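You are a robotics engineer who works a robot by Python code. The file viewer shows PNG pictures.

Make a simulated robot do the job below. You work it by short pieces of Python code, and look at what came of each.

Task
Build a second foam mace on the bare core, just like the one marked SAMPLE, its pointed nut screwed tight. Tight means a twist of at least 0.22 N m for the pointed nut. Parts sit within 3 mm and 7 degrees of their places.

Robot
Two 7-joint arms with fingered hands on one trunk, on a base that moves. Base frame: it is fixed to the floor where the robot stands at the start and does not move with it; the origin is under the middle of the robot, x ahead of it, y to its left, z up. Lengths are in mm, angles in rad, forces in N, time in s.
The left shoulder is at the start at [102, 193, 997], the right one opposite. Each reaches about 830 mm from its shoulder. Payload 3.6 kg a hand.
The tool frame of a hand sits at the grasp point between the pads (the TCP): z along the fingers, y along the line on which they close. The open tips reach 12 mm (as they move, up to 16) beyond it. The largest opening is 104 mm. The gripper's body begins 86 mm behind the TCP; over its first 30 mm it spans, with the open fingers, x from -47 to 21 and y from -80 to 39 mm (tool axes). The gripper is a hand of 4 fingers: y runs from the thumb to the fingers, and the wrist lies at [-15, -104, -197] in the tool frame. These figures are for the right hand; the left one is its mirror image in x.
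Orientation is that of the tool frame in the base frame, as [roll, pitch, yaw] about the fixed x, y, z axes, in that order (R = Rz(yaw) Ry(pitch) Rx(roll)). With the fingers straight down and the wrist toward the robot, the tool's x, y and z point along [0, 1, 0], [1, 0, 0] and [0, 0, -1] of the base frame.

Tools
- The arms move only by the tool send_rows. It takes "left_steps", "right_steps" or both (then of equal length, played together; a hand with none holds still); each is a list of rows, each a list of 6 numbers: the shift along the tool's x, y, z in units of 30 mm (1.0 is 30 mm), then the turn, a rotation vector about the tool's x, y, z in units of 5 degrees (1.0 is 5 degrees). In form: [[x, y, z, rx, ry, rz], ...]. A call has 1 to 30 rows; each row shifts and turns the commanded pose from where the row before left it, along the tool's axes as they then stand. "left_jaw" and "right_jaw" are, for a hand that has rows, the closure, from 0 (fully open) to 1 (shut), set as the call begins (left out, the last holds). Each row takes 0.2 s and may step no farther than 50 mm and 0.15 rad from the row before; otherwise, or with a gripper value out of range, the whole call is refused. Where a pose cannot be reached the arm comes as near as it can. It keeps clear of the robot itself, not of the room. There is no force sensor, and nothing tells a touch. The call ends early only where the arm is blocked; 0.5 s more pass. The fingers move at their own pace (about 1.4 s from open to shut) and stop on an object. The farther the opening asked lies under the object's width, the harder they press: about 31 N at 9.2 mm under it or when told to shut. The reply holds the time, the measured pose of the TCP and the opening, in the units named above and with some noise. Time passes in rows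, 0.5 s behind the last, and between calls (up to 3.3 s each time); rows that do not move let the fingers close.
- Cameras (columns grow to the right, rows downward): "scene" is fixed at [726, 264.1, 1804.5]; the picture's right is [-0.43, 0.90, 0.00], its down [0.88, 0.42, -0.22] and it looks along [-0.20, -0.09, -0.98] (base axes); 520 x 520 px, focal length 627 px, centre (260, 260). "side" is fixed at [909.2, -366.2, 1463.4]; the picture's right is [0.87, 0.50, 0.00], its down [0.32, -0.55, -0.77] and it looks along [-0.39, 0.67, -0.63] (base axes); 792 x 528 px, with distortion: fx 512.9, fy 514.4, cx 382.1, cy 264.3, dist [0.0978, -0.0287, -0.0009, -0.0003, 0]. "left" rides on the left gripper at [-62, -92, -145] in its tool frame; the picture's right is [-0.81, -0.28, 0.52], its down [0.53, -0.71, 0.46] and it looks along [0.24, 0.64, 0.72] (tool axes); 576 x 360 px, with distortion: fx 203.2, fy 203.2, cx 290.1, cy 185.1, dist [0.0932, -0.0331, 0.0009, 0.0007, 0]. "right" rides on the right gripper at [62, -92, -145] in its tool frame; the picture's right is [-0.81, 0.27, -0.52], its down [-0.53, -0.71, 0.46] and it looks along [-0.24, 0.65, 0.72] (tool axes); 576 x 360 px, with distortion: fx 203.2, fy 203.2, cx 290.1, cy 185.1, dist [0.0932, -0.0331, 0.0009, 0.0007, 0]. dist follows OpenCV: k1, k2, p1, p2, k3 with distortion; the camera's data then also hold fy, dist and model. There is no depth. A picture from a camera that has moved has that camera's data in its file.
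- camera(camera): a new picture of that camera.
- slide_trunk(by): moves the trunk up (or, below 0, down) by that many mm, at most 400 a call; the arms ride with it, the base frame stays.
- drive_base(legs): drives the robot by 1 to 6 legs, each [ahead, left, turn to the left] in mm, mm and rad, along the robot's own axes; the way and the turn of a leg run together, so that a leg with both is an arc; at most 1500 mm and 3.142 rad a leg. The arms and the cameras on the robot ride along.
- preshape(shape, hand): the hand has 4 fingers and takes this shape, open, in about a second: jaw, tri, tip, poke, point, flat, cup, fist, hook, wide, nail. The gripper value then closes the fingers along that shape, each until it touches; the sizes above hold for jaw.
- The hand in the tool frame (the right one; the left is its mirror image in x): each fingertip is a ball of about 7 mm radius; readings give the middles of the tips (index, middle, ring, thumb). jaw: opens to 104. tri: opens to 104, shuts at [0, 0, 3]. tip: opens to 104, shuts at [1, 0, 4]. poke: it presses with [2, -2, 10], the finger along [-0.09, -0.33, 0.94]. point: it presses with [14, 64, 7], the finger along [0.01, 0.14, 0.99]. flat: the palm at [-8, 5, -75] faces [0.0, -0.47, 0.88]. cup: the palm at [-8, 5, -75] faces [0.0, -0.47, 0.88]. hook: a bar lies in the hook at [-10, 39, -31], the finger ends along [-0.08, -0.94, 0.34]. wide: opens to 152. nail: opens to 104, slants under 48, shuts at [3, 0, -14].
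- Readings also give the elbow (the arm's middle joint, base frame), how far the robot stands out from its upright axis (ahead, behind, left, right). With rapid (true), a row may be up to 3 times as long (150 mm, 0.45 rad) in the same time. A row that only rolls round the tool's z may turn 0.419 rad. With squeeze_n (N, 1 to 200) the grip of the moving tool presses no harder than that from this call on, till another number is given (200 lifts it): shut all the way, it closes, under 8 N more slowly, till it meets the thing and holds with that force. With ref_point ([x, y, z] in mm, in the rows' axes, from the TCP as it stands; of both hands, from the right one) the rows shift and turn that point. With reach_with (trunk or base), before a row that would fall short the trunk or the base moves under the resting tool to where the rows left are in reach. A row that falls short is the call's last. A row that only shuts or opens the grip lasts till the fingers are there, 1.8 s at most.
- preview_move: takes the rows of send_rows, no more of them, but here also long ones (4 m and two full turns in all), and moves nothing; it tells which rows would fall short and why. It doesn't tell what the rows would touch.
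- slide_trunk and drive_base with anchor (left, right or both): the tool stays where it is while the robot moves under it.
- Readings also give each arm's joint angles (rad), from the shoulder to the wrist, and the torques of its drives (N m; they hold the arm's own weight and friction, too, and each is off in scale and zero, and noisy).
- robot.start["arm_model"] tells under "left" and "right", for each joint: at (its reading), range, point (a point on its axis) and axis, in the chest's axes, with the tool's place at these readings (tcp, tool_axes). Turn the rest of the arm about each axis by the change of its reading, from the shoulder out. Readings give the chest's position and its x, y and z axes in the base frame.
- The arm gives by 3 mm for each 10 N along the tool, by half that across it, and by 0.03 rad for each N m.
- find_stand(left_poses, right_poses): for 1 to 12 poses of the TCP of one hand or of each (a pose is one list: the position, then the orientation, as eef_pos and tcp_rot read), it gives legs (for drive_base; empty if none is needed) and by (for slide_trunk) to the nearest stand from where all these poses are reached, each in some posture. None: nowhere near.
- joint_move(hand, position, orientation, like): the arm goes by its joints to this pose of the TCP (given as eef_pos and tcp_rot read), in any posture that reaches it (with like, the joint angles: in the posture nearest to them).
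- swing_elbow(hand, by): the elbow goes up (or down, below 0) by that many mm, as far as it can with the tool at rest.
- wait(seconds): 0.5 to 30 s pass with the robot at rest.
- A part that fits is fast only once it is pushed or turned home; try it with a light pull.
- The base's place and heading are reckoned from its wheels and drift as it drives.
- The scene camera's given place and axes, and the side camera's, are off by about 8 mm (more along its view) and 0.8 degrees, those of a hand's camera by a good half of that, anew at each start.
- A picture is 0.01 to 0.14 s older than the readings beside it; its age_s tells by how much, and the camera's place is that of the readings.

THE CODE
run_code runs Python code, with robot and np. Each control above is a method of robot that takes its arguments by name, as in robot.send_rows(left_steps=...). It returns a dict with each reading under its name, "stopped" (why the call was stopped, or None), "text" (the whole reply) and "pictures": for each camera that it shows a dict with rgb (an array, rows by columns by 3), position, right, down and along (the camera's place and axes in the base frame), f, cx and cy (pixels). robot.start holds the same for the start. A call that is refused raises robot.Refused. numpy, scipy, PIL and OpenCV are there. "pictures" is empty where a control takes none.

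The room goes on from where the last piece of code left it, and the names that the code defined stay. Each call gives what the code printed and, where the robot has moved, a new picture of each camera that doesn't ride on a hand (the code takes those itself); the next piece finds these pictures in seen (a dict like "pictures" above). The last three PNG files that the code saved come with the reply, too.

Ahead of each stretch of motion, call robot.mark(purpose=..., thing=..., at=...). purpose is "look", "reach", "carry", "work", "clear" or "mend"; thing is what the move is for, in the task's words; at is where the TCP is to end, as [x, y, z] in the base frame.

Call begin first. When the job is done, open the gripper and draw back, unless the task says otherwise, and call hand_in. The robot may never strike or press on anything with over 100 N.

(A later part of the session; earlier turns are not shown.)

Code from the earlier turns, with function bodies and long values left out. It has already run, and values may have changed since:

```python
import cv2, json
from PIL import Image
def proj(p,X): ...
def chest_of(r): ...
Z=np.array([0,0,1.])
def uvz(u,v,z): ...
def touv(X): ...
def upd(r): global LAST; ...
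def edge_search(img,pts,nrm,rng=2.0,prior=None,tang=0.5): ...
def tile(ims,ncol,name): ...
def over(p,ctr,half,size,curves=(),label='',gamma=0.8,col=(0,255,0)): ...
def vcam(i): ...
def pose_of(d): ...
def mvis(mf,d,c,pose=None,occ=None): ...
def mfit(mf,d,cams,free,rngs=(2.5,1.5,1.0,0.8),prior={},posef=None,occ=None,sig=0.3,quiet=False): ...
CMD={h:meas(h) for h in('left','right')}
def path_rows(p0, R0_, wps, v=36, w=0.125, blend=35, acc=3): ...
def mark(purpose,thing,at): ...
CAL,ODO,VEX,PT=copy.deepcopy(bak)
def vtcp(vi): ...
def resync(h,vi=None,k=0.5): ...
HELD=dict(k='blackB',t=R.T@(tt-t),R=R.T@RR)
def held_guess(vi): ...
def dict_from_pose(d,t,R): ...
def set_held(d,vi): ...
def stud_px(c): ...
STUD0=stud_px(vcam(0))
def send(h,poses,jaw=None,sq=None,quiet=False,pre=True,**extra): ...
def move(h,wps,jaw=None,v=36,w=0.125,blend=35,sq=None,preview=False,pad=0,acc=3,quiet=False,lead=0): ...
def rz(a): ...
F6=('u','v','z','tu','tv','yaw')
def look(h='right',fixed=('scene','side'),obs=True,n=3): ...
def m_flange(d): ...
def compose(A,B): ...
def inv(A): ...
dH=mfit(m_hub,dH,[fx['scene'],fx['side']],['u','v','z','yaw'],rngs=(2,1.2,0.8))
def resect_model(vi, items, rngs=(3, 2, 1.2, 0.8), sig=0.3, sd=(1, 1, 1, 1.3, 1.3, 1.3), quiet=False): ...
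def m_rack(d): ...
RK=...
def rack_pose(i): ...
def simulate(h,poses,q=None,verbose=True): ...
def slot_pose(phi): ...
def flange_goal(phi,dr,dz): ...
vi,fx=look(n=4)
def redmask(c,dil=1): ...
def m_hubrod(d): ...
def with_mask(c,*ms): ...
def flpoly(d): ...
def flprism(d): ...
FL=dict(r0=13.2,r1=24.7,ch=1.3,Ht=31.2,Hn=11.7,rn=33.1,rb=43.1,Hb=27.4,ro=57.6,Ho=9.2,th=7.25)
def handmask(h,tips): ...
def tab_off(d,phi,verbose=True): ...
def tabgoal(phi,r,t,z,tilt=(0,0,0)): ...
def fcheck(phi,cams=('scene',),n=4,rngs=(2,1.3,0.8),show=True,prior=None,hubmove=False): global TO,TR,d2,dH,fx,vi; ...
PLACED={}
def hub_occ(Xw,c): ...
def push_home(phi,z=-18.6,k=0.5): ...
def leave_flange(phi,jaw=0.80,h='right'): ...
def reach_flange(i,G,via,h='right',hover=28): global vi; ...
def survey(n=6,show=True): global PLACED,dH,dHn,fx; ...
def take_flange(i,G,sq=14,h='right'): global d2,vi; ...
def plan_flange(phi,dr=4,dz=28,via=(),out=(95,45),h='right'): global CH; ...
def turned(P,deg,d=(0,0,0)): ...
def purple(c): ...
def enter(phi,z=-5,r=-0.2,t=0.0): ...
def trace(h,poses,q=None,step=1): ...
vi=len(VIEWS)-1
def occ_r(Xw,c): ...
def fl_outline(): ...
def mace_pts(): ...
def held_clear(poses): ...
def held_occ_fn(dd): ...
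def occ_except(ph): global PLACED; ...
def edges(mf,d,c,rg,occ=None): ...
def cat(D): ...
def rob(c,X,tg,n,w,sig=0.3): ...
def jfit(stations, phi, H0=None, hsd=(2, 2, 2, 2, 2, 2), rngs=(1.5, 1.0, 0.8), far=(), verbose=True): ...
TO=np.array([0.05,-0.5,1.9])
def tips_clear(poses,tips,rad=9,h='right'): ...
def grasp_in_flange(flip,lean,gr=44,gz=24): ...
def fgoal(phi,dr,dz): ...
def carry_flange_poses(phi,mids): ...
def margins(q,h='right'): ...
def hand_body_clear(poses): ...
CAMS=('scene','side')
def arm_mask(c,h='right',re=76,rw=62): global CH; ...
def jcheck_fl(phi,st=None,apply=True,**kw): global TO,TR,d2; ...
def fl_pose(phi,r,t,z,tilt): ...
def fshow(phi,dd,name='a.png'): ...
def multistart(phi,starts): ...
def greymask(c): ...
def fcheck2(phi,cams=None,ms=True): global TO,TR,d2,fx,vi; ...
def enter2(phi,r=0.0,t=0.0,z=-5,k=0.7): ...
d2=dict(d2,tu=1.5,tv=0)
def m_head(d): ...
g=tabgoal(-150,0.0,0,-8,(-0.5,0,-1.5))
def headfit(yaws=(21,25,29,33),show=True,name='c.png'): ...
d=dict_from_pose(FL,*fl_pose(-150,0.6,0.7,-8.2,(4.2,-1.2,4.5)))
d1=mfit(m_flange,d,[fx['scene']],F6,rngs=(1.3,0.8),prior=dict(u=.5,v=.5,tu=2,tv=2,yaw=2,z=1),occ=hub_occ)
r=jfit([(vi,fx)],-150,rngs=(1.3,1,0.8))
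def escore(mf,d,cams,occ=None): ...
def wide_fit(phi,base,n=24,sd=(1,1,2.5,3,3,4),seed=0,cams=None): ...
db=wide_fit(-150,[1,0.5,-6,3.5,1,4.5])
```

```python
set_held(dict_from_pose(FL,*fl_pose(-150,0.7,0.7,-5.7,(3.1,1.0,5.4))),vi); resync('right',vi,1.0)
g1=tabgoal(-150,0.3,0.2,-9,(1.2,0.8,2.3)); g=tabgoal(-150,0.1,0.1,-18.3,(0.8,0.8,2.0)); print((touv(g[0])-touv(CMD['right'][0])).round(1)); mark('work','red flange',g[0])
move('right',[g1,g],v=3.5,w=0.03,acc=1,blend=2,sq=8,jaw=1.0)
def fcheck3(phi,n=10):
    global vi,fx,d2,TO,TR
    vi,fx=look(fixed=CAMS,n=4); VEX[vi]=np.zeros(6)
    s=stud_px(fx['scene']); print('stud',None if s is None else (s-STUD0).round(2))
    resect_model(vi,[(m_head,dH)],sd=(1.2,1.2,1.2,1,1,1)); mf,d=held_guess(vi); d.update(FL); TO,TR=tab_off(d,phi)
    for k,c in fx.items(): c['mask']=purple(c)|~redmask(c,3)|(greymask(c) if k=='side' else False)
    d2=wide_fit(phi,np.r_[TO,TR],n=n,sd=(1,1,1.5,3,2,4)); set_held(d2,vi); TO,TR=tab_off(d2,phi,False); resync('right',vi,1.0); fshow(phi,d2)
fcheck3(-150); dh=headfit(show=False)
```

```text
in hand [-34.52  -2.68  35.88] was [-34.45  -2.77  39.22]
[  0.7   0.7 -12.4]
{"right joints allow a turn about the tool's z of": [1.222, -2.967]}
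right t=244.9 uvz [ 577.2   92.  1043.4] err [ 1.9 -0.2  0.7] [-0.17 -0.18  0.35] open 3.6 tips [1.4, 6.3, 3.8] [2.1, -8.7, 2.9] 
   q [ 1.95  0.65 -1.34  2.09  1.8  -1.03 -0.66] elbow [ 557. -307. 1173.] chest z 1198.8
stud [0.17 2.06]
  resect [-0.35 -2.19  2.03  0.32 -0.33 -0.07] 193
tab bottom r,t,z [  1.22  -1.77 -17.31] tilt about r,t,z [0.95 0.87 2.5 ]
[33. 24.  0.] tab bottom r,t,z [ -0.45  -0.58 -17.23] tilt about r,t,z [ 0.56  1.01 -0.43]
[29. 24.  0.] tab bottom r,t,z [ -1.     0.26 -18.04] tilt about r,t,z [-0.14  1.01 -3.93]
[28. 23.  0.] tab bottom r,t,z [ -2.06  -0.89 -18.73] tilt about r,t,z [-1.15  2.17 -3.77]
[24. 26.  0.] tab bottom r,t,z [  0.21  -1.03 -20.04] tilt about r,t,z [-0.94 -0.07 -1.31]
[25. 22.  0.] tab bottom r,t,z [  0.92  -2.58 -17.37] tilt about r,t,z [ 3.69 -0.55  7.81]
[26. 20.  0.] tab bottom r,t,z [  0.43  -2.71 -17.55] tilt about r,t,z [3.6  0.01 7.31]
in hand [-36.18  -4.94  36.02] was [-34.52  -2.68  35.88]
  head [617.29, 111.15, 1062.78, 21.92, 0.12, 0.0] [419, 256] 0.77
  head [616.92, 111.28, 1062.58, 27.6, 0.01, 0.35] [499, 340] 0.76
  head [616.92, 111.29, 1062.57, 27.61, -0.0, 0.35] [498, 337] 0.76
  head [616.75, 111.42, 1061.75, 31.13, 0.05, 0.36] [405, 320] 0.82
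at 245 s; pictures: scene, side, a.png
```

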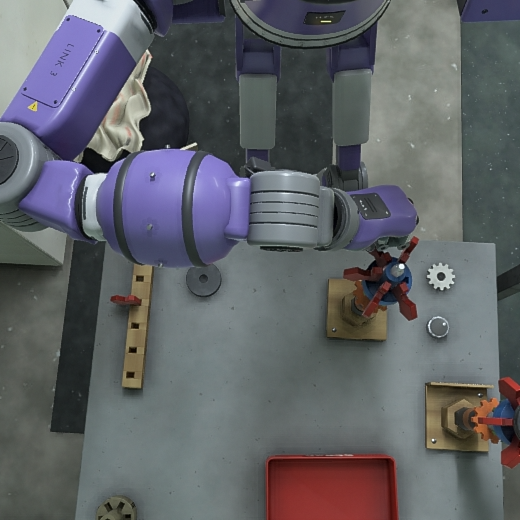

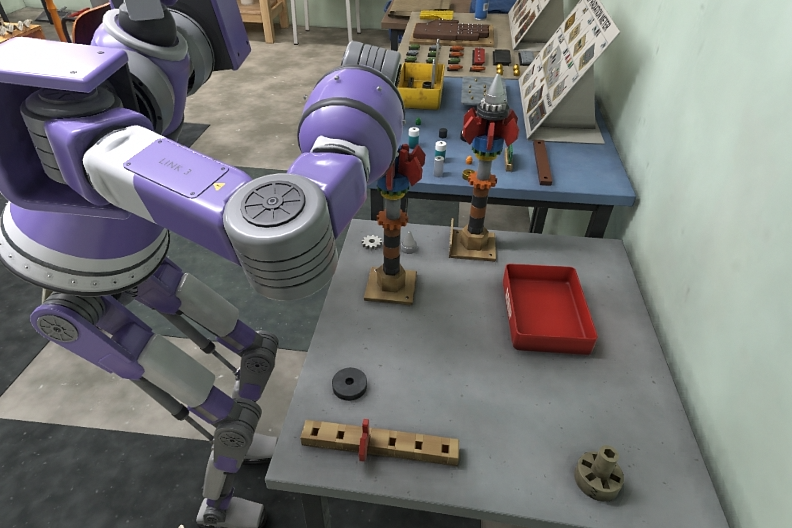

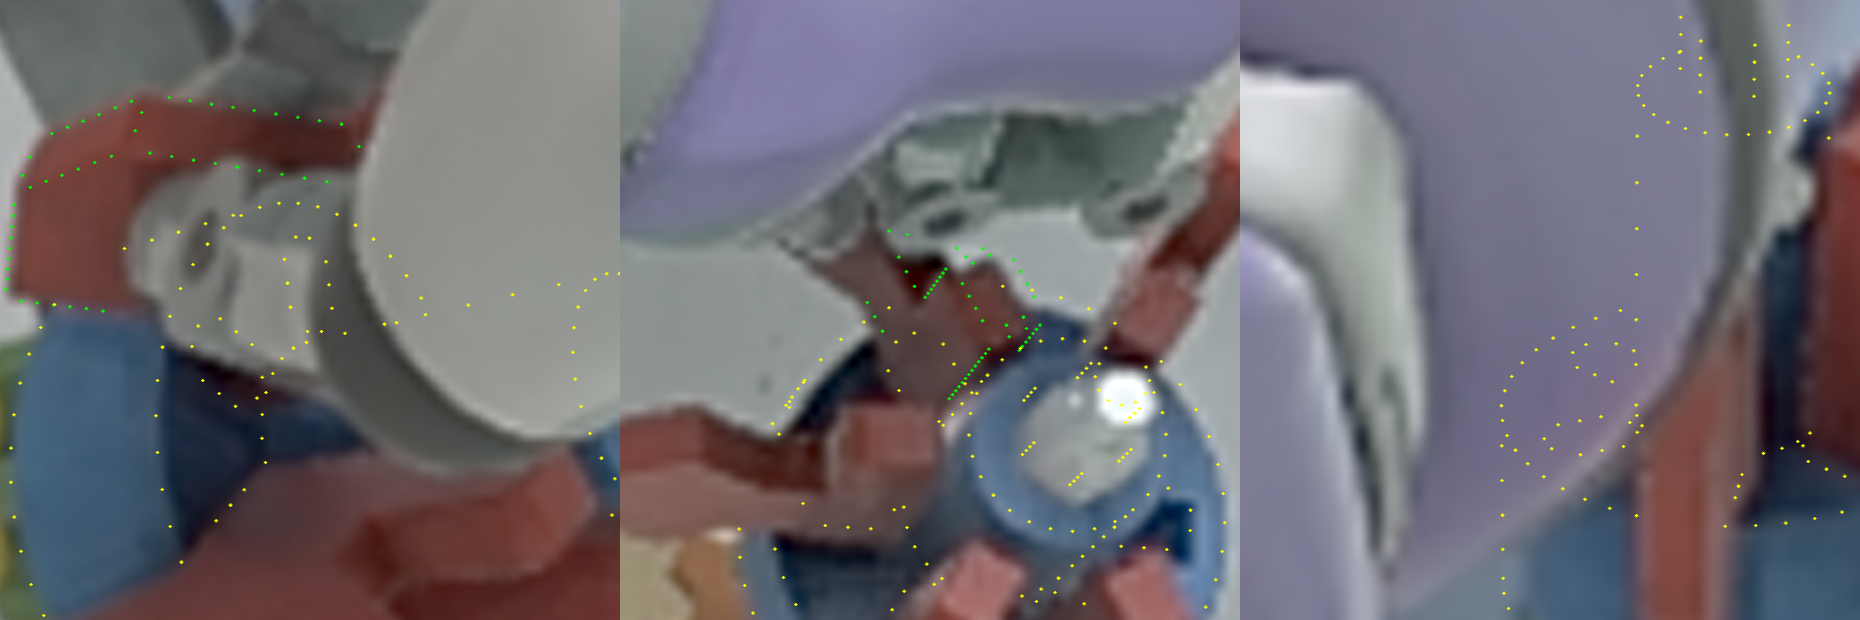

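```python
keep=dict(dH); dH=dict(dH,**{k:dh[k] for k in('u','v','yaw','tu','tv')})
VEX[vi]=np.zeros(6); resect_model(vi,[(m_head,dH)],sd=(1.2,1.2,1.2,1,1,1))
d2=wide_fit(-150,[-0.5,0,-17.5,0,1,0],n=10,sd=(.7,.5,1.5,1.5,1.5,3)); fshow(-150,d2); dH=keep
CH=chest_of(LAST); p0,R=CMD['right']; Rs=slot_pose(-150)[1]
for lean in(10,12,15):
    G=grasp_in_flange(1,lean,44.5,25); pg,Rg=compose(rack_pose(2),G)
    via=[(p0+Rs@np.array([12,0,28.]),R),turned((p0+Rs@np.array([20,22,48.]),R),6),(uvz(585,-60,1030),rz(-35)@Rg)]
    poses=path_rows(p0,R,via+[(pg+Z*85,Rg),(pg+Z*28,Rg)],blend=40,acc=4); simulate('right',poses+[(pg,Rg)])
PLACED[-150]=1; print(tips_clear(poses,[[0,17.6,4.6],[0,-17.7,2.7]]),hand_body_clear(poses)); PLACED.pop(-150)
```

```text
resect [ 0.27 -0.38  2.68 -0.15  0.1   0.29] 184
[31. 37.  0.] tab bottom r,t,z [ -1.55  -1.16 -17.37] tilt about r,t,z [-0.8   3.57 -0.8 ]
[33. 34.  1.] tab bottom r,t,z [  0.08  -0.18 -16.49] tilt about r,t,z [-0.13  1.71 -0.27]
[31. 36.  0.] tab bottom r,t,z [ -1.58  -1.02 -17.42] tilt about r,t,z [-0.68  3.49 -1.05]
[31. 35.  0.] tab bottom r,t,z [ -1.42  -0.85 -17.46] tilt about r,t,z [-0.56  3.19 -1.22]
[31. 35.  0.] tab bottom r,t,z [ -1.26  -0.86 -17.3 ] tilt about r,t,z [-0.58  3.1  -0.9 ]
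[31. 34.  0.] tab bottom r,t,z [ -0.95  -0.69 -17.19] tilt about r,t,z [-0.47  2.67 -0.9 ]
end q [ 1.48  1.   -1.41  1.32  1.78 -1.74 -2.82] elbow [ 464. -397. 1093.] min margin 0.14 err 0.0 torso 489 clear [-20. 180.  17.]
end q [ 1.47  1.   -1.39  1.31  1.8  -1.74 -2.86] elbow [ 463. -398. 1092.] min margin 0.14 err 0.0 torso 489 clear [-20. 180.  17.]
end q [ 1.45  1.01 -1.37  1.28  1.82 -1.74 -2.92] elbow [ 460. -399. 1091.] min margin 0.09 err 0.0 torso 489 clear [-20. 180.  17.]
[  2.   8.  23.  33.  50.  68.  95. 124. 155. 188. 223. 258. 293. 328. 359. 374. 383. 387.] [ -5.   5.  23.  39.  51.  67.  82. 105. 132. 162. 194. 227. 259. 291. 317. 326. 331. 334.]
at 245 s; pictures: a.png
```

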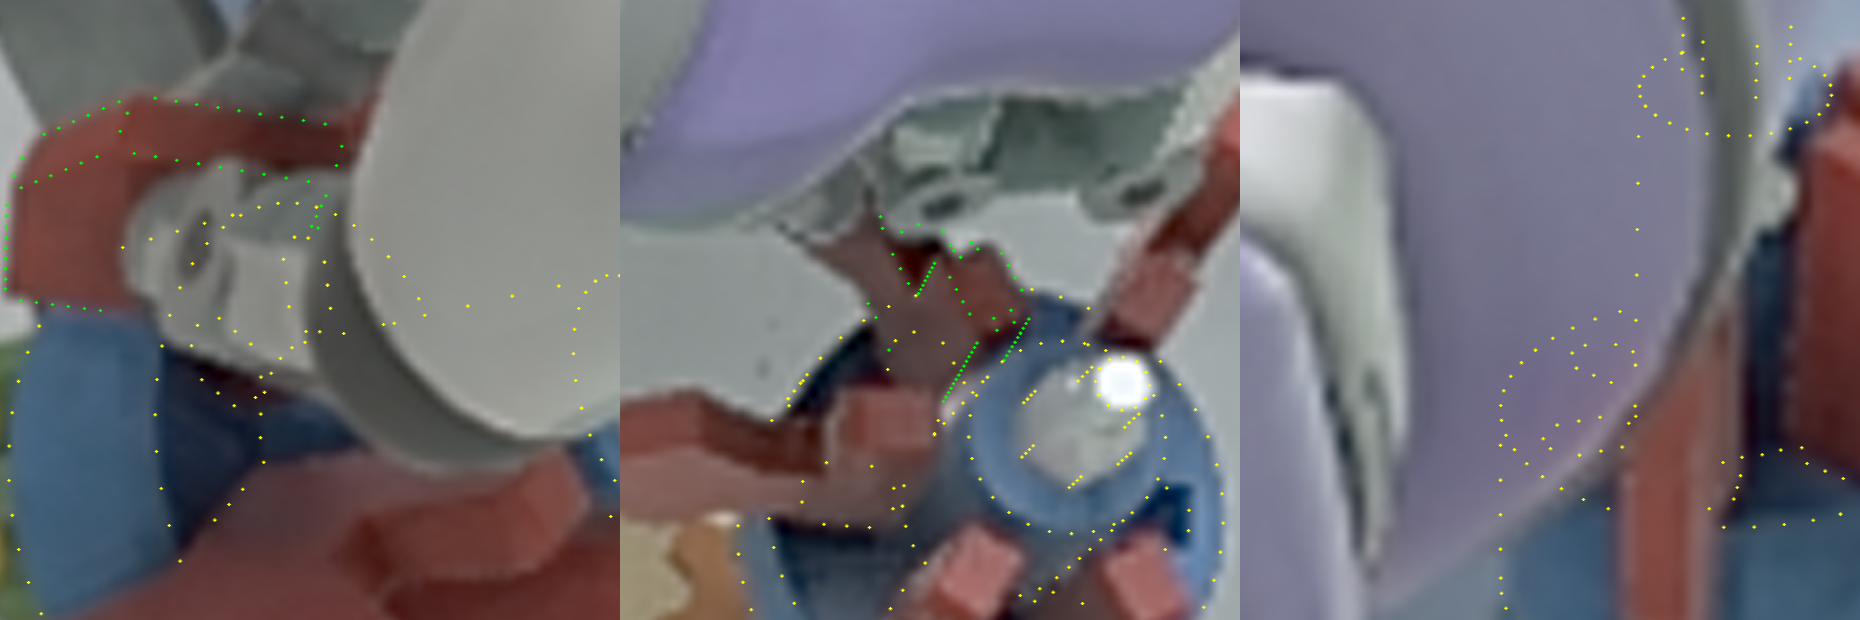

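```python
G=grasp_in_flange(1,12,44.5,25); pg,Rg=compose(rack_pose(2),G)
via=[(p0+Rs@np.array([12,0,28.]),R),turned((p0+Rs@np.array([20,22,48.]),R),6),(uvz(585,-60,1030),rz(-35)@Rg)]
_=leave_flange(-150)
reach_flange(2,G,via)
out=survey(); FLP={ph:d for ph,(d,o) in out.items()}; dh=headfit(show=False)
c=vcam(vi); Xw,T,a,n,vis=mvis(m_rack,RK,c); Image.fromarray(over(c,np.array([300,240.]),90,700,[a[vis]],gamma=0.7)).save('b.png')
t,R=vtcp(vi); A=inv(rack_pose(2)); print('tips in flange',[(A[0]+A[1]@(t+R@x)).round(1) for x in np.array(LAST['right_fingertips'])])
```

```text
right t=246.4 uvz [ 576.9   93.1 1042.6] err [ 3.6 -0.1 -1.1] [ 0.08 -0.1  -0.12] open 20.6 tips [-0.6, 18.4, 3.5] [1.6, -18.0, 2.6] 
   q [ 1.95  0.65 -1.34  2.09  1.8  -1.03 -0.66] elbow [ 558. -307. 1173.] chest z 1198.7
end q [ 1.51  1.04 -1.37  1.37  1.82 -1.78 -2.82] elbow [ 459. -405. 1104.] min margin 0.14 err 0.0 torso 491 clear [-20. 180.  45.]
{"right joints allow a turn about the tool's z of": [2.618, -0.349]}
right t=250.4 uvz [ 617.1 -287.2  815.6] err [ 0.7 -2.  -2.2] [-0.21 -0.03 -0.19] open 20.6 tips [-0.6, 18.4, 3.5] [0.5, -17.9, 3.5] 
   q [ 1.51  1.04 -1.38  1.36  1.82 -1.78 -2.82] elbow [ 458. -406. 1106.] chest z 1200.1
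  resect [ 0.51  0.66 -0.41 -0.13  0.14 -0.19] 87
stud [0.06 0.03]
u=614.50(0.07) v=111.11(0.07) z=1062.23(0.13) yaw=27.86(0.51) n [123, 80] cost 0.60
-30 tab bottom r,t,z [ -1.37  -0.56 -17.61] tilt about r,t,z [-0.63  1.95  0.54]
-90 tab bottom r,t,z [ -1.49  -0.01 -18.11] tilt about r,t,z [ 0.4   2.68 -0.25]
30 tab bottom r,t,z [ -1.1    0.32 -17.51] tilt about r,t,z [ 0.26  2.08 -0.15]
150 tab bottom r,t,z [ -0.1   -0.07 -18.3 ] tilt about r,t,z [0.2  1.84 0.54]
-150 tab bottom r,t,z [ -0.67  -0.11 -17.57] tilt about r,t,z [0.04 2.46 0.64]
  head [614.95, 111.03, 1062.05, 20.89, 0.08, -0.91] [490, 449] 0.79
  head [614.46, 111.24, 1062.22, 27.92, -0.21, 0.04] [602, 546] 0.81
  head [614.47, 111.23, 1062.23, 27.93, -0.2, 0.05] [598, 539] 0.81
  head [614.31, 111.1, 1062.07, 29.87, -0.24, 0.24] [538, 475] 0.89
tips in flange [array([ 44.2, -20.9,  51.7]), array([ 47.7,   1.4, 102.4]), array([ 32.6,   4.3, 113.3]), array([45.4, 15.4, 51.5])]
at 250 s; pictures: scene, side, a.png, b.png
```

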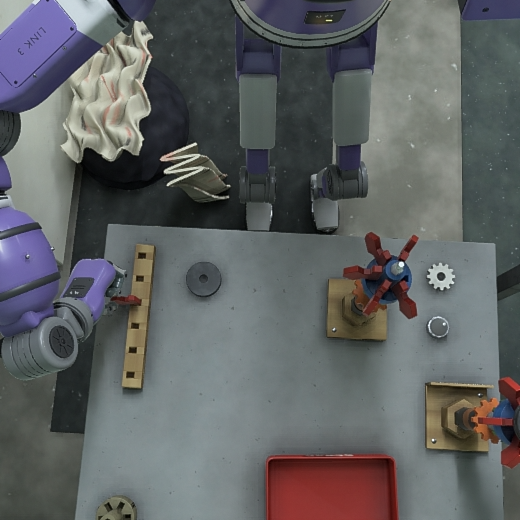

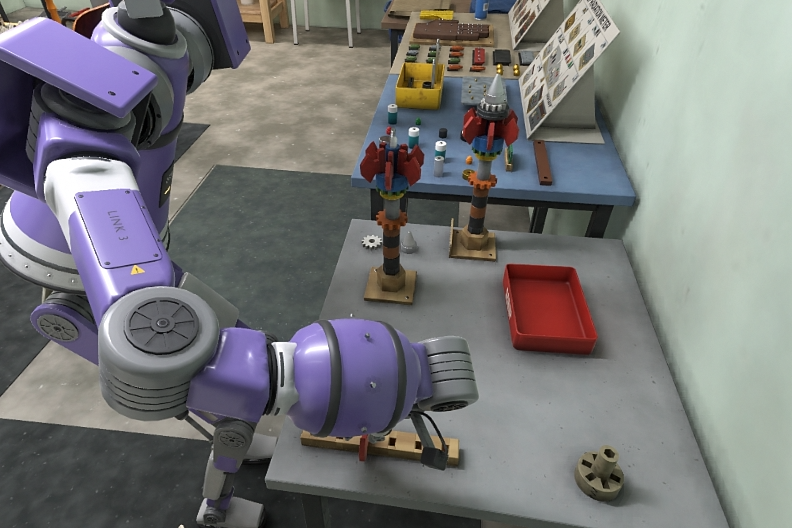

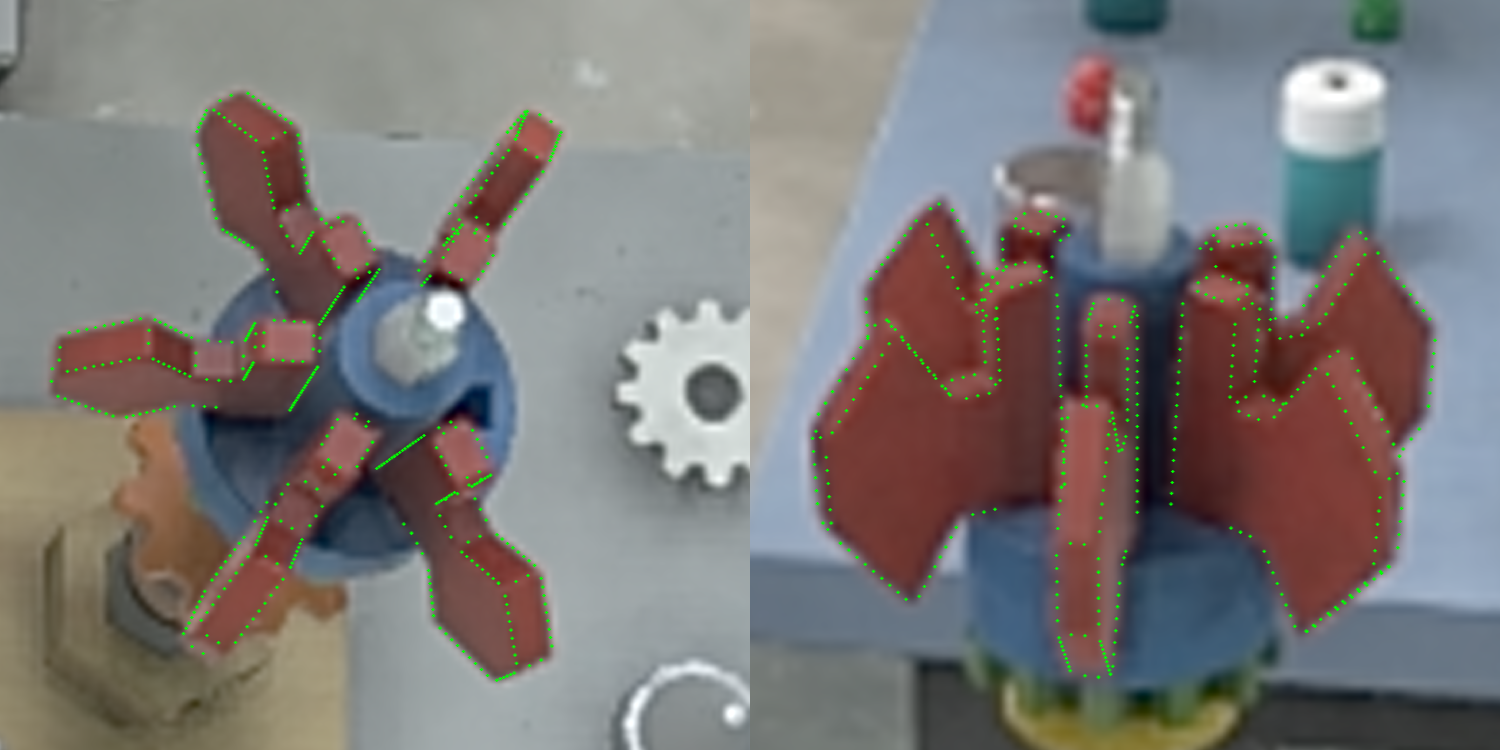

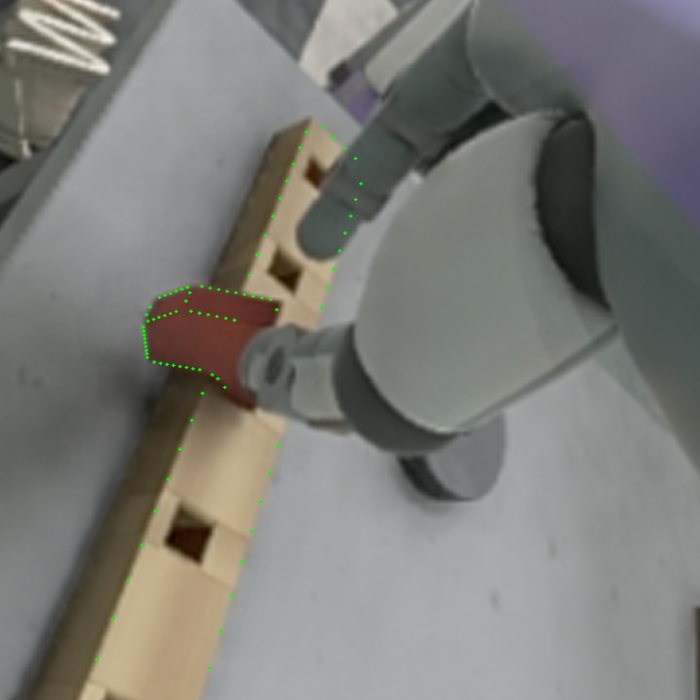

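```python
dH.update(u=614.5,v=111.13,yaw=27.9)
take_flange(2,G,sq=9)
CH=chest_of(LAST); d2=dict(d2,tu=1.5,tv=0)
mids=[(uvz(570,-60,1060),fgoal(205,0,0)[1]),fgoal(165,30,72),fgoal(125,26,70)]
poses=carry_flange_poses(90,mids); q=trace('right',poses,step=2); print(held_clear(poses)); simulate('right',poses); simulate('right',[fgoal(90,0,0)],q=q); print(hand_body_clear(poses+[fgoal(90,0,0)]))
```

```text
{"right joints allow a turn about the tool's z of": [2.618, -0.175]}
right t=251.7 uvz [ 619.8 -285.   789.6] err [ 3.4  0.2 -0.2] [-0.21 -0.03 -0.19] open 20.6 tips [-0.6, 18.4, 3.5] [0.5, -17.9, 3.5] 
   q [ 1.47  0.99 -1.39  1.29  1.79 -1.74 -2.86] elbow [ 466. -398. 1091.] chest z 1200.1
right t=253.2 uvz [ 621.3 -284.1  789.8] err [4.9 1.1 0. ] [-0.21 -0.14 -0.21] open 4.8 tips [1.1, 10.1, 3.6] [0.0, -7.9, 2.9] 
   q [ 1.47  0.99 -1.39  1.29  1.79 -1.74 -2.86] elbow [ 466. -398. 1091.] chest z 1200.1
  resect [ 0.51  0.59  0.3  -0.18  0.31  0.28] 30
u=617.70(0.58) v=-238.00(0.38) tu=3.82(0.43) tv=-1.16(0.52) yaw=-91.63(0.61) n [36] cost 0.53
in hand [-39.75   1.41  38.57] was [0. 0. 0.]
tips in flange [array([46.6, -7.8, 27.1]), array([45.5, 10.2, 27.7])]
0 [ 618. -286.  799.] [ 1.48  1.01 -1.38  1.31  1.8  -1.76 -2.85] e 0.0 [325. 474.  26.]
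2 [ 618. -286.  842.] [ 1.54  1.06 -1.36  1.41  1.84 -1.83 -2.79] e 0.0 [325. 474.  69.]
4 [ 611. -256.  893.] [ 1.59  1.12 -1.3   1.57  1.97 -1.82 -2.5 ] e 0.0 [294. 449. 120.]
6 [ 601. -207.  934.] [ 1.62  1.17 -1.26  1.75  2.09 -1.69 -2.12] e 0.0 [244. 410. 161.]
8 [ 591. -159.  975.] [ 1.68  1.19 -1.22  1.92  2.15 -1.53 -1.75] e 0.0 [194. 369. 202.]
10 [ 581. -111. 1016.] [ 1.76  1.17 -1.19  2.08  2.13 -1.37 -1.35] e 0.0 [146. 328. 244.]
12 [ 571.  -61. 1055.] [ 1.87  1.1  -1.18  2.21  2.04 -1.24 -0.89] e 0.0 [ 97. 288. 282.]
14 [ 561.    2. 1079.] [ 2.    0.93 -1.22  2.3   1.82 -1.14 -0.35] e 0.0 [ 47. 243. 306.]
16 [ 551.   68. 1100.] [ 2.15  0.69 -1.29  2.32  1.57 -1.15  0.22] e 0.0 [ 14. 203. 327.]
18 [ 545.  124. 1117.] [ 2.27  0.44 -1.35  2.25  1.41 -1.25  0.66] e 0.0 [ 14. 176. 344.]
20 [ 553.  145. 1119.] [ 2.34  0.31 -1.39  2.19  1.33 -1.37  0.95] e 0.0 [ 15. 158. 346.]
22 [ 564.  159. 1118.] [ 2.39  0.2  -1.44  2.11  1.29 -1.48  1.19] e 0.0 [ 13. 142. 345.]
24 [ 576.  169. 1116.] [ 2.42  0.1  -1.48  2.    1.3  -1.6   1.39] e 0.0 [ 12. 125. 343.]
26 [ 592.  172. 1109.] [ 2.43  0.02 -1.53  1.89  1.31 -1.7   1.56] e 0.0 [  5. 109. 336.]
28 [ 608.  174. 1101.] [ 2.42 -0.06 -1.57  1.75  1.34 -1.78  1.71] e 0.0 [  1.  95. 328.]
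30 [ 614.  166. 1083.] [ 2.4  -0.06 -1.61  1.75  1.34 -1.81  1.79] e 0.0 [ -8.  94. 310.]
31 [ 614.  161. 1076.] [ 2.39 -0.05 -1.62  1.77  1.33 -1.8   1.81] e 0.0 [-13.  97. 303.]
[370. 361. 348. 327. 298. 269. 240. 212. 186. 162. 140. 119.  96.  70.  43.  23.  13.   4.  15.  13.  13.  13.  13.  14.  15.  14.  14.  16.  19.  17.  10.
   5.]
end q [ 2.39 -0.05 -1.62  1.77  1.33 -1.8   1.81] elbow [ 564.  -97. 1299.] min margin 0.15 err 0.0 torso 229 clear [-13.  91.  26.]
end q [ 2.35 -0.04 -1.67  1.81  1.29 -1.77  1.85] elbow [ 569.  -98. 1285.] min margin 0.23 err 0.0 torso 236 clear [-27.  99. 275.]
[337. 331. 323. 307. 281. 253. 226. 198. 171. 146. 123. 105.  90.  78.  65.  50.  40.  49.  54.  57.  56.  55.  56.  56.  55.  52.  50.  49.  48.  47.  36.
  29.  17.]
at 253 s; pictures: scene, side, b.png
```

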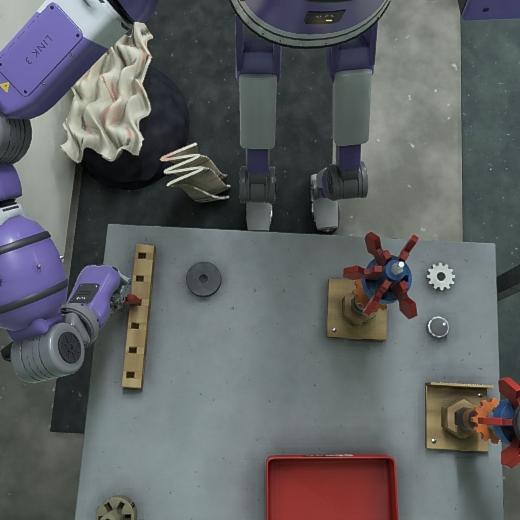

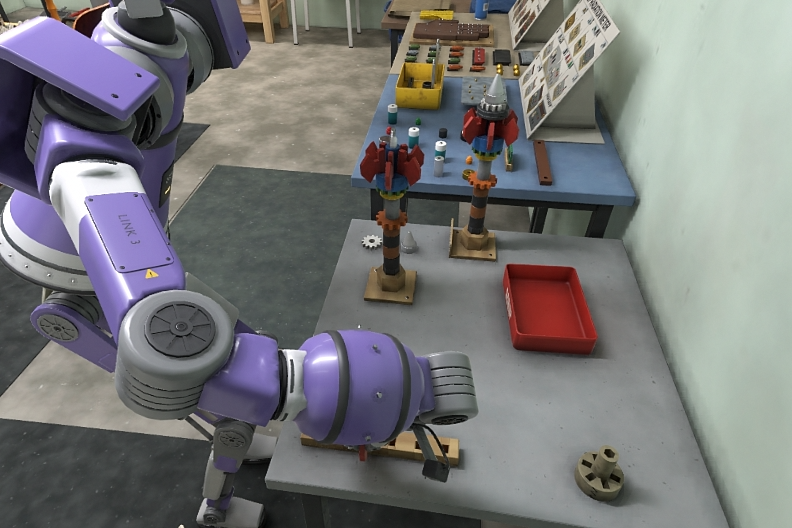

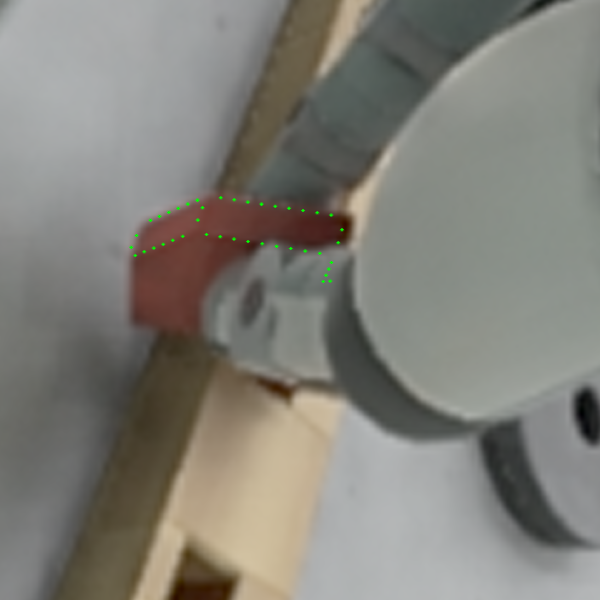

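```python
mids=[(uvz(566,-50,1092),fgoal(205,0,0)[1]),fgoal(168,32,80),fgoal(122,26,76)]
poses=carry_flange_poses(90,mids); hc=held_clear(poses); print(hc); simulate('right',poses); assert hc[:-2].min()>=15
mark('carry','red flange',fgoal(90,0,0)[0]); send('right',poses)
fcheck3(90,n=14)
```

```text
[370. 361. 348. 326. 295. 264. 234. 206. 180. 156. 133. 111.  88.  64.  41.  30.  13.  18.  22.  21.  20.  20.  19.  19.  19.  17.  16.  17.  19.  17.  10.
   5.]
end q [ 2.44 -0.05 -1.66  1.77  1.37 -1.75  1.82] elbow [ 559.  -97. 1313.] min margin 0.15 err 0.0 torso 225 clear [-13.  91.  26.]
Traceback (most recent call last):
  File "code145", line 2, in <module>
    poses=carry_flange_poses(90,mids); hc=held_clear(poses); print(hc); simulate('right',poses); assert hc[:-2].min()>=15
                                                                                                        ^^^^^^^^^^^^^^^^^
AssertionError
at 253 s; pictures: none, as the robot has not moved
```

```python
mids=[(uvz(560,-35,1104),fgoal(200,0,0)[1]),fgoal(168,32,82),fgoal(122,26,77)]
poses=carry_flange_poses(90,mids); hc=held_clear(poses); print(hc); simulate('right',poses); assert hc[:-2].min()>=15
mark('carry','red flange',fgoal(90,0,0)[0]); send('right',poses)
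fcheck3(90,n=14)
```

```text
[370. 361. 348. 325. 295. 264. 234. 206. 180. 156. 134. 112.  91.  68.  48.  34.  18.  21.  24.  23.  22.  21.  20.  20.  20.  18.  16.  17.  19.  17.  10.
   5.]
end q [ 2.44 -0.05 -1.67  1.77  1.37 -1.74  1.82] elbow [ 558.  -97. 1314.] min margin 0.15 err 0.0 torso 225 clear [-13.  91.  26.]
{"right joints allow a turn about the tool's z of": [0.873, -2.967]}
{"right joints allow a turn about the tool's z of": [0.873, -3.142]}
right t=260.5 uvz [ 617.7  163.  1076.3] err [3.7 1.8 0.5] [0.37 0.11 0.07] open 4.4 tips [1.1, 10.1, 3.6] [0.0, -7.9, 2.9] 
   q [ 2.44 -0.05 -1.67  1.77  1.37 -1.73  1.82] elbow [ 558.  -96. 1315.] chest z 1201.3
stud None
  resect [ 0.08 -0.36  2.44  0.4  -0.47 -0.08] 257
tab bottom r,t,z [ 3.39 -3.48  8.48] tilt about r,t,z [ 0.07 -0.34  0.04]
[38. 50. 23.] tab bottom r,t,z [ 7.16 -0.26 13.75] tilt about r,t,z [ 1.75 -2.6   3.53]
[38. 50. 23.] tab bottom r,t,z [ 6.9  -0.56 13.53] tilt about r,t,z [ 1.5  -2.32  3.46]
[32. 49. 23.] tab bottom r,t,z [ 7.6  -0.08 13.51] tilt about r,t,z [ 1.62 -2.77  3.62]
[38. 37. 13.] tab bottom r,t,z [ 5.05 -2.21 10.17] tilt about r,t,z [ 1.64 -1.94  2.79]
[39. 34. 13.] tab bottom r,t,z [ 4.12 -2.36  9.45] tilt about r,t,z [ 1.68 -1.03  1.97]
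[37. 24. 23.] tab bottom r,t,z [ 7.05 -0.59 12.78] tilt about r,t,z [ 2.09 -3.2   3.61]
in hand [-37.44  -0.03  33.57] was [-39.75   1.41  38.57]
at 261 s; pictures: scene, side, a.png
```

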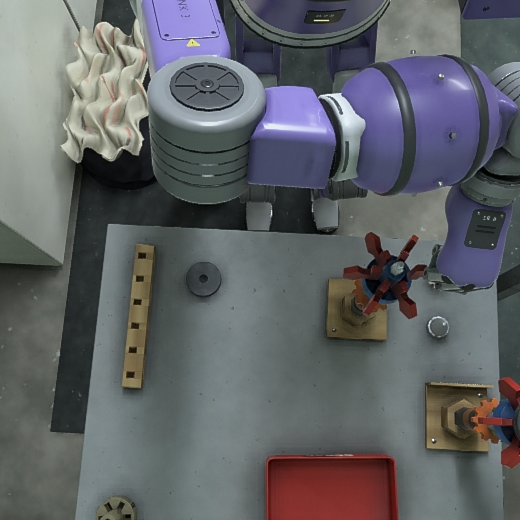

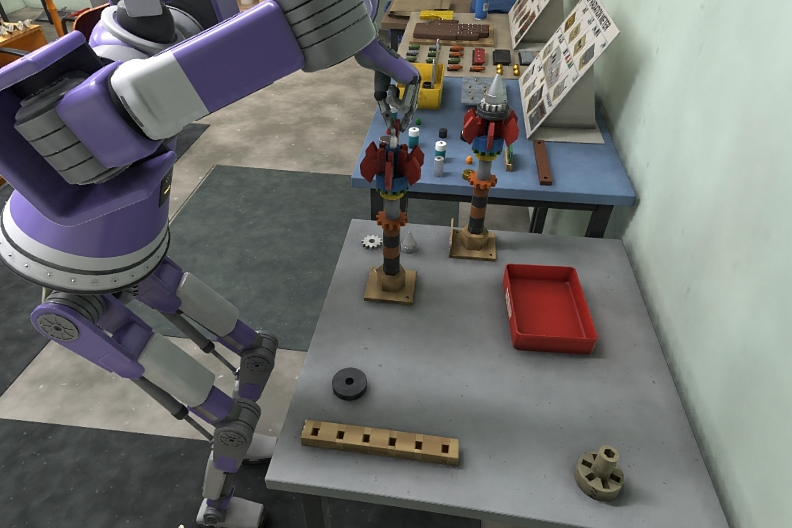

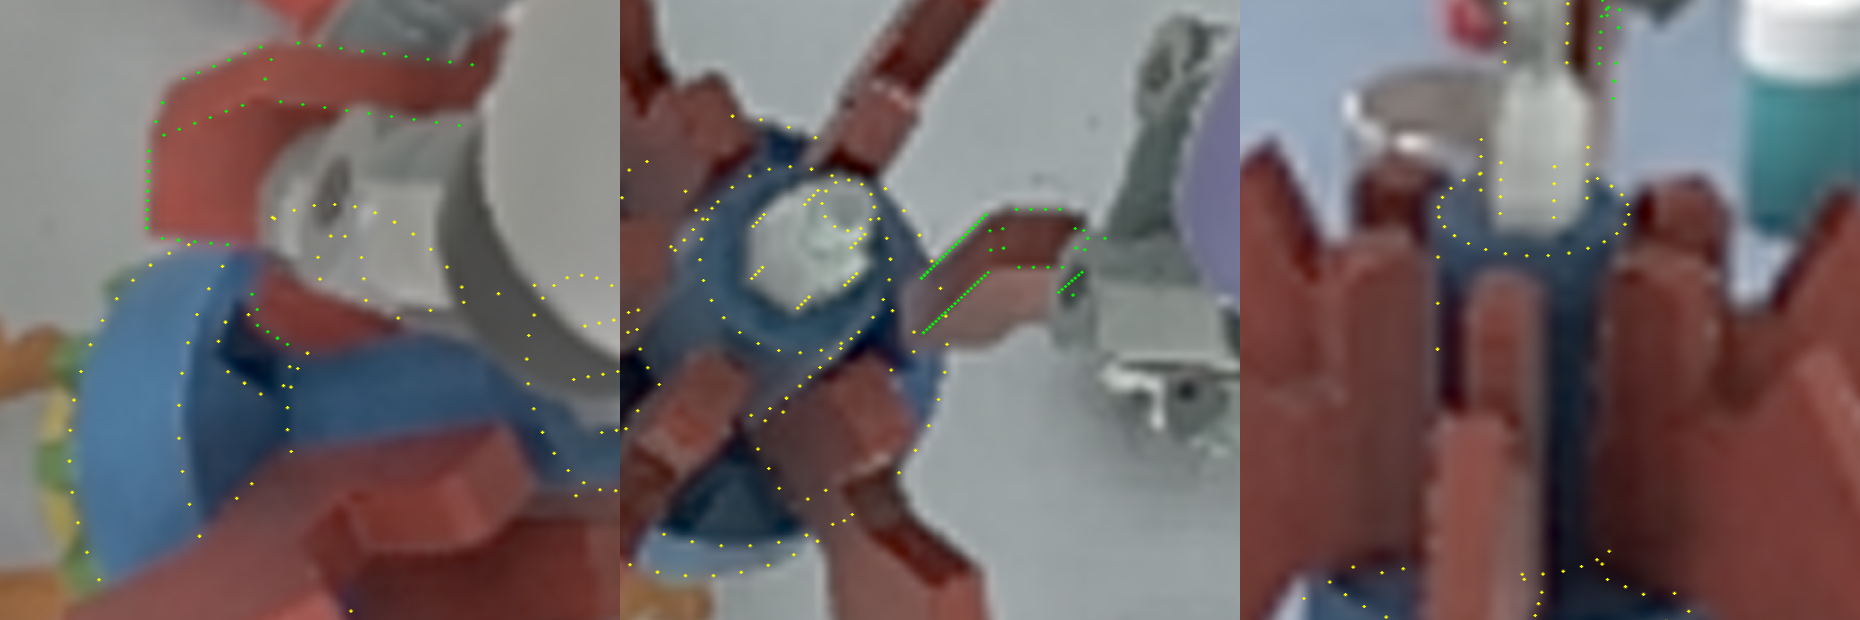

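```python
def redmask2(c,dil=2):
    im=c['rgb']; m=(im[...,0]>1.15*im[...,1]+5)&(im[...,0]>1.1*im[...,2]+4)&(im[...,1]<1.35*im[...,2]+10)
    return cv2.dilate(m.astype(np.uint8),np.ones((2*dil+1,2*dil+1),np.uint8))>0
for k,c in fx.items(): c['mask']=purple(c)|~redmask2(c,2)
for x0 in (VEX[vi].copy(),np.zeros(6)):
    VEX[vi]=x0; r=jfit([(vi,fx)],90,hsd=(3,3,3,3,3,3),rngs=(2,1.5,1,0.8))
VEX[vi]=r[2][-6:]; d2=r[0]; fshow(90,d2)
c=vcam(vi); cur=[mvis(m_hubrod,dH,with_mask(c,redmask(c,0)))]+[mvis(m_flange,d,c,occ=lambda X,c,ph=ph:occ_except(ph)(X,c)|held_occ_fn(d2)(X,c)) for ph,d in FLP.items()]+[mvis(m_flange,d2,c,occ=hub_occ)]
Image.fromarray(over(c,np.array([295,255.]),55,1100,[np.vstack([x[2][x[4]] for x in cur])],gamma=0.65)).save('b.png')
```

```text
H [-38.27   1.45  36.12] cams [-0.38 -0.69 -0.38 -0.18 -0.07 -1.08] n [(237, [46, 81, 59])] sd tab [0.27 0.2  0.23]
tab bottom r,t,z [ 7.18  0.05 13.06] tilt about r,t,z [ 1.86 -2.25  3.52]
H [-38.31   1.48  36.18] cams [-0.38 -0.7  -0.4  -0.18 -0.08 -1.08] n [(237, [47, 82, 60])] sd tab [0.26 0.19 0.23]
tab bottom r,t,z [ 7.14  0.03 13.01] tilt about r,t,z [ 1.86 -2.21  3.5 ]
at 261 s; pictures: a.png, b.png
```

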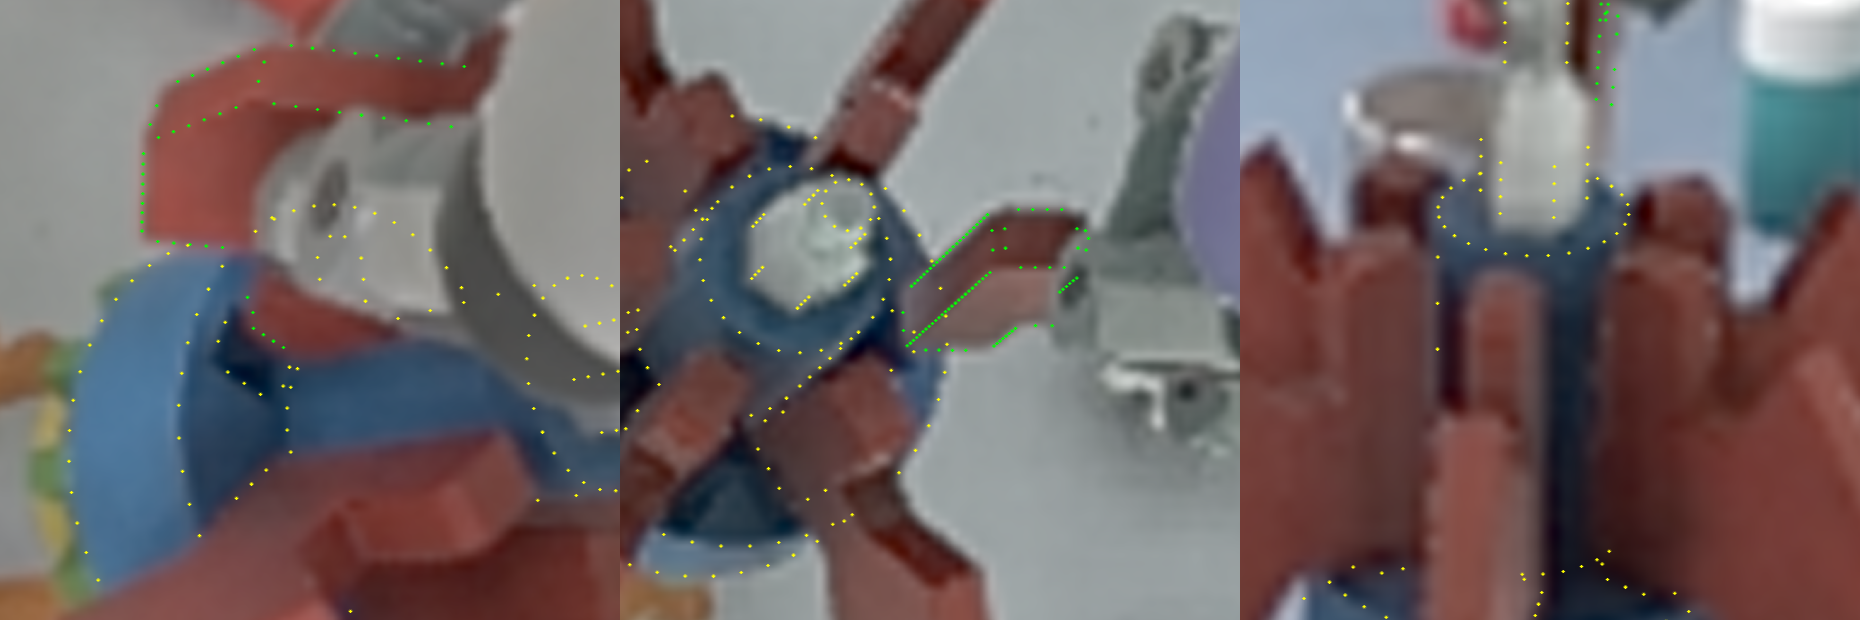

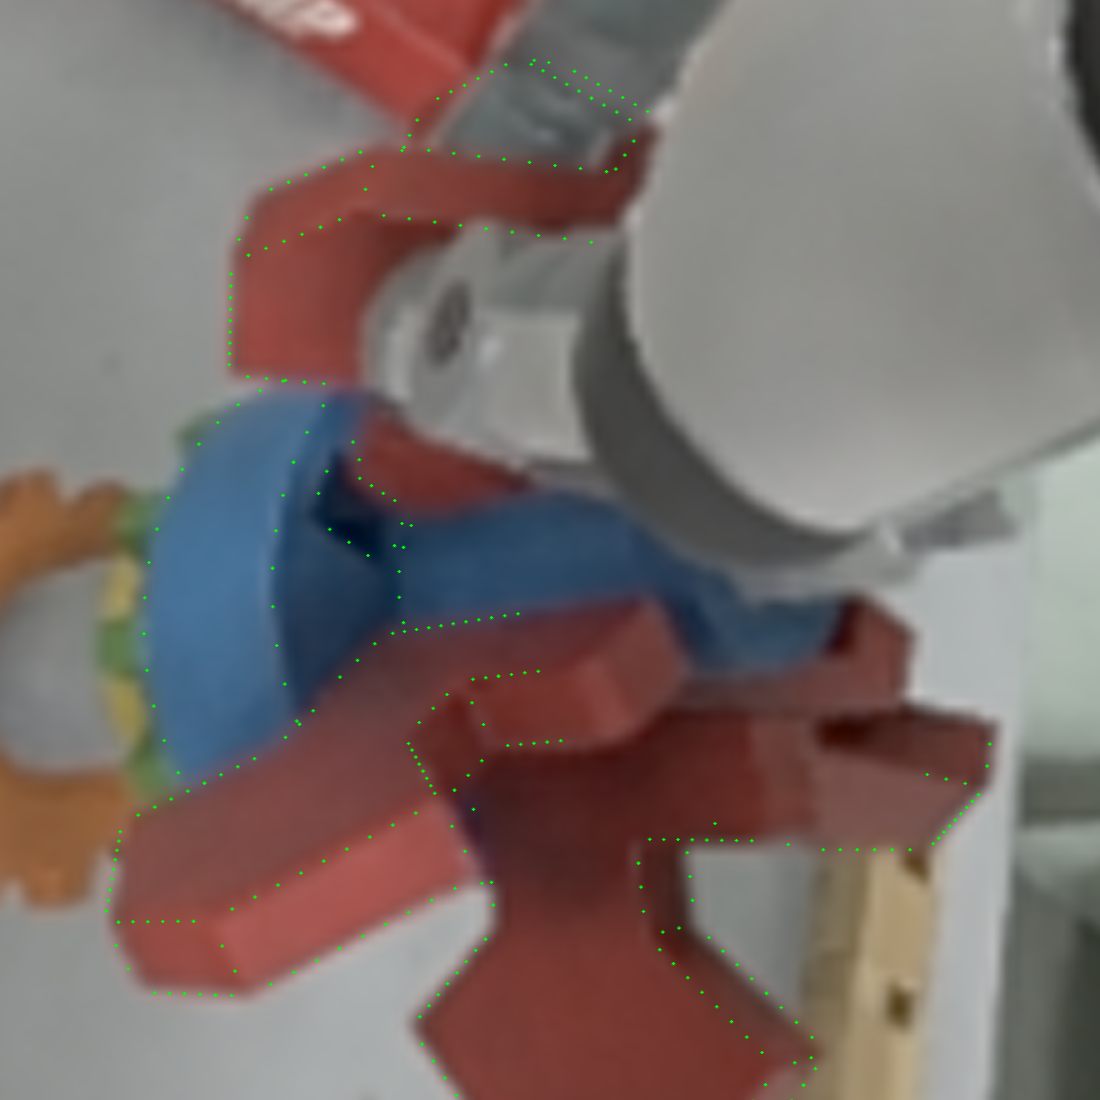

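```python
HELD.update(t=r[1][0],R=r[1][1]); resync('right',vi,1.0)
def fcheck4(phi,n=10,hub=False):
    global vi,fx,d2,TO,TR
    vi,fx=look(fixed=CAMS,n=4); VEX[vi]=np.zeros(6)
    for k,c in fx.items(): c['mask']=purple(c)|~redmask2(c,3)
    r=jfit([(vi,fx)],phi,hsd=(1,1,1,1,1,1),rngs=(2.5,1.5,1),verbose=False); VEX[vi]=r[2][-6:]
    mf,d=held_guess(vi); d.update(FL); TO,TR=tab_off(d,phi)
    d2=wide_fit(phi,np.r_[TO,TR],n=n,sd=(1,1,1.5,3,2,4)); set_held(d2,vi)
    d2,H,x=jfit([(vi,fx)],phi); HELD.update(t=H[0],R=H[1]); VEX[vi]=x[-6:]; TO,TR=tab_off(d2,phi,False); resync('right',vi,1.0); fshow(phi,d2)
    if hub: return headfit(yaws=(22,28,33),show=False)
g=tabgoal(90,0.5,0,3.2); simulate('right',[g]); move('right',[g],v=6,w=0.035,acc=2); fcheck4(90)
```

```text
end q [ 2.44 -0.09 -1.71  1.75  1.37 -1.78  1.88] elbow [ 556.  -85. 1312.] min margin 0.23 err 0.0 torso 227 clear [-18.  98. 292.]
{"right joints allow a turn about the tool's z of": [0.698, -3.142]}
right t=261.6 uvz [ 616.8  158.2 1065.4] err [1.1 0.7 0.1] [-0.16 -0.07  0.03] open 4.4 tips [1.1, 10.1, 3.6] [0.0, -7.9, 2.9] 
   q [ 2.44 -0.09 -1.71  1.75  1.37 -1.78  1.87] elbow [ 557.  -84. 1312.] chest z 1201.3
tab bottom r,t,z [ 0.51 -0.12  2.6 ] tilt about r,t,z [-0.02  0.27  0.09]
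[39. 46. 22.] tab bottom r,t,z [0.45 0.26 2.56] tilt about r,t,z [0.67 0.38 0.29]
[37. 43. 25.] tab bottom r,t,z [0.98 0.09 2.69] tilt about r,t,z [ 0.59 -0.24  0.84]
[38. 46. 20.] tab bottom r,t,z [0.42 0.25 2.54] tilt about r,t,z [0.63 0.41 0.22]
[38. 46. 19.] tab bottom r,t,z [0.34 0.31 2.49] tilt about r,t,z [ 0.62  0.46 -0.01]
[37. 40. 25.] tab bottom r,t,z [1.2  0.14 2.33] tilt about r,t,z [ 0.94 -0.89  0.98]
[31. 28. 24.] tab bottom r,t,z [2.3  0.2  2.11] tilt about r,t,z [ 2.06 -2.7   2.93]
in hand [-38.34   1.38  36.2 ] was [-38.31   1.48  36.18]
H [-38.35   1.39  36.15] cams [ 0.79  0.46 -1.25 -0.24  0.52 -0.88] n [(200, [49, 72, 39])] sd tab [0.31 0.22 0.24]
tab bottom r,t,z [0.4  0.25 2.58] tilt about r,t,z [0.64 0.46 0.29]
at 262 s; pictures: scene, side, a.png
```

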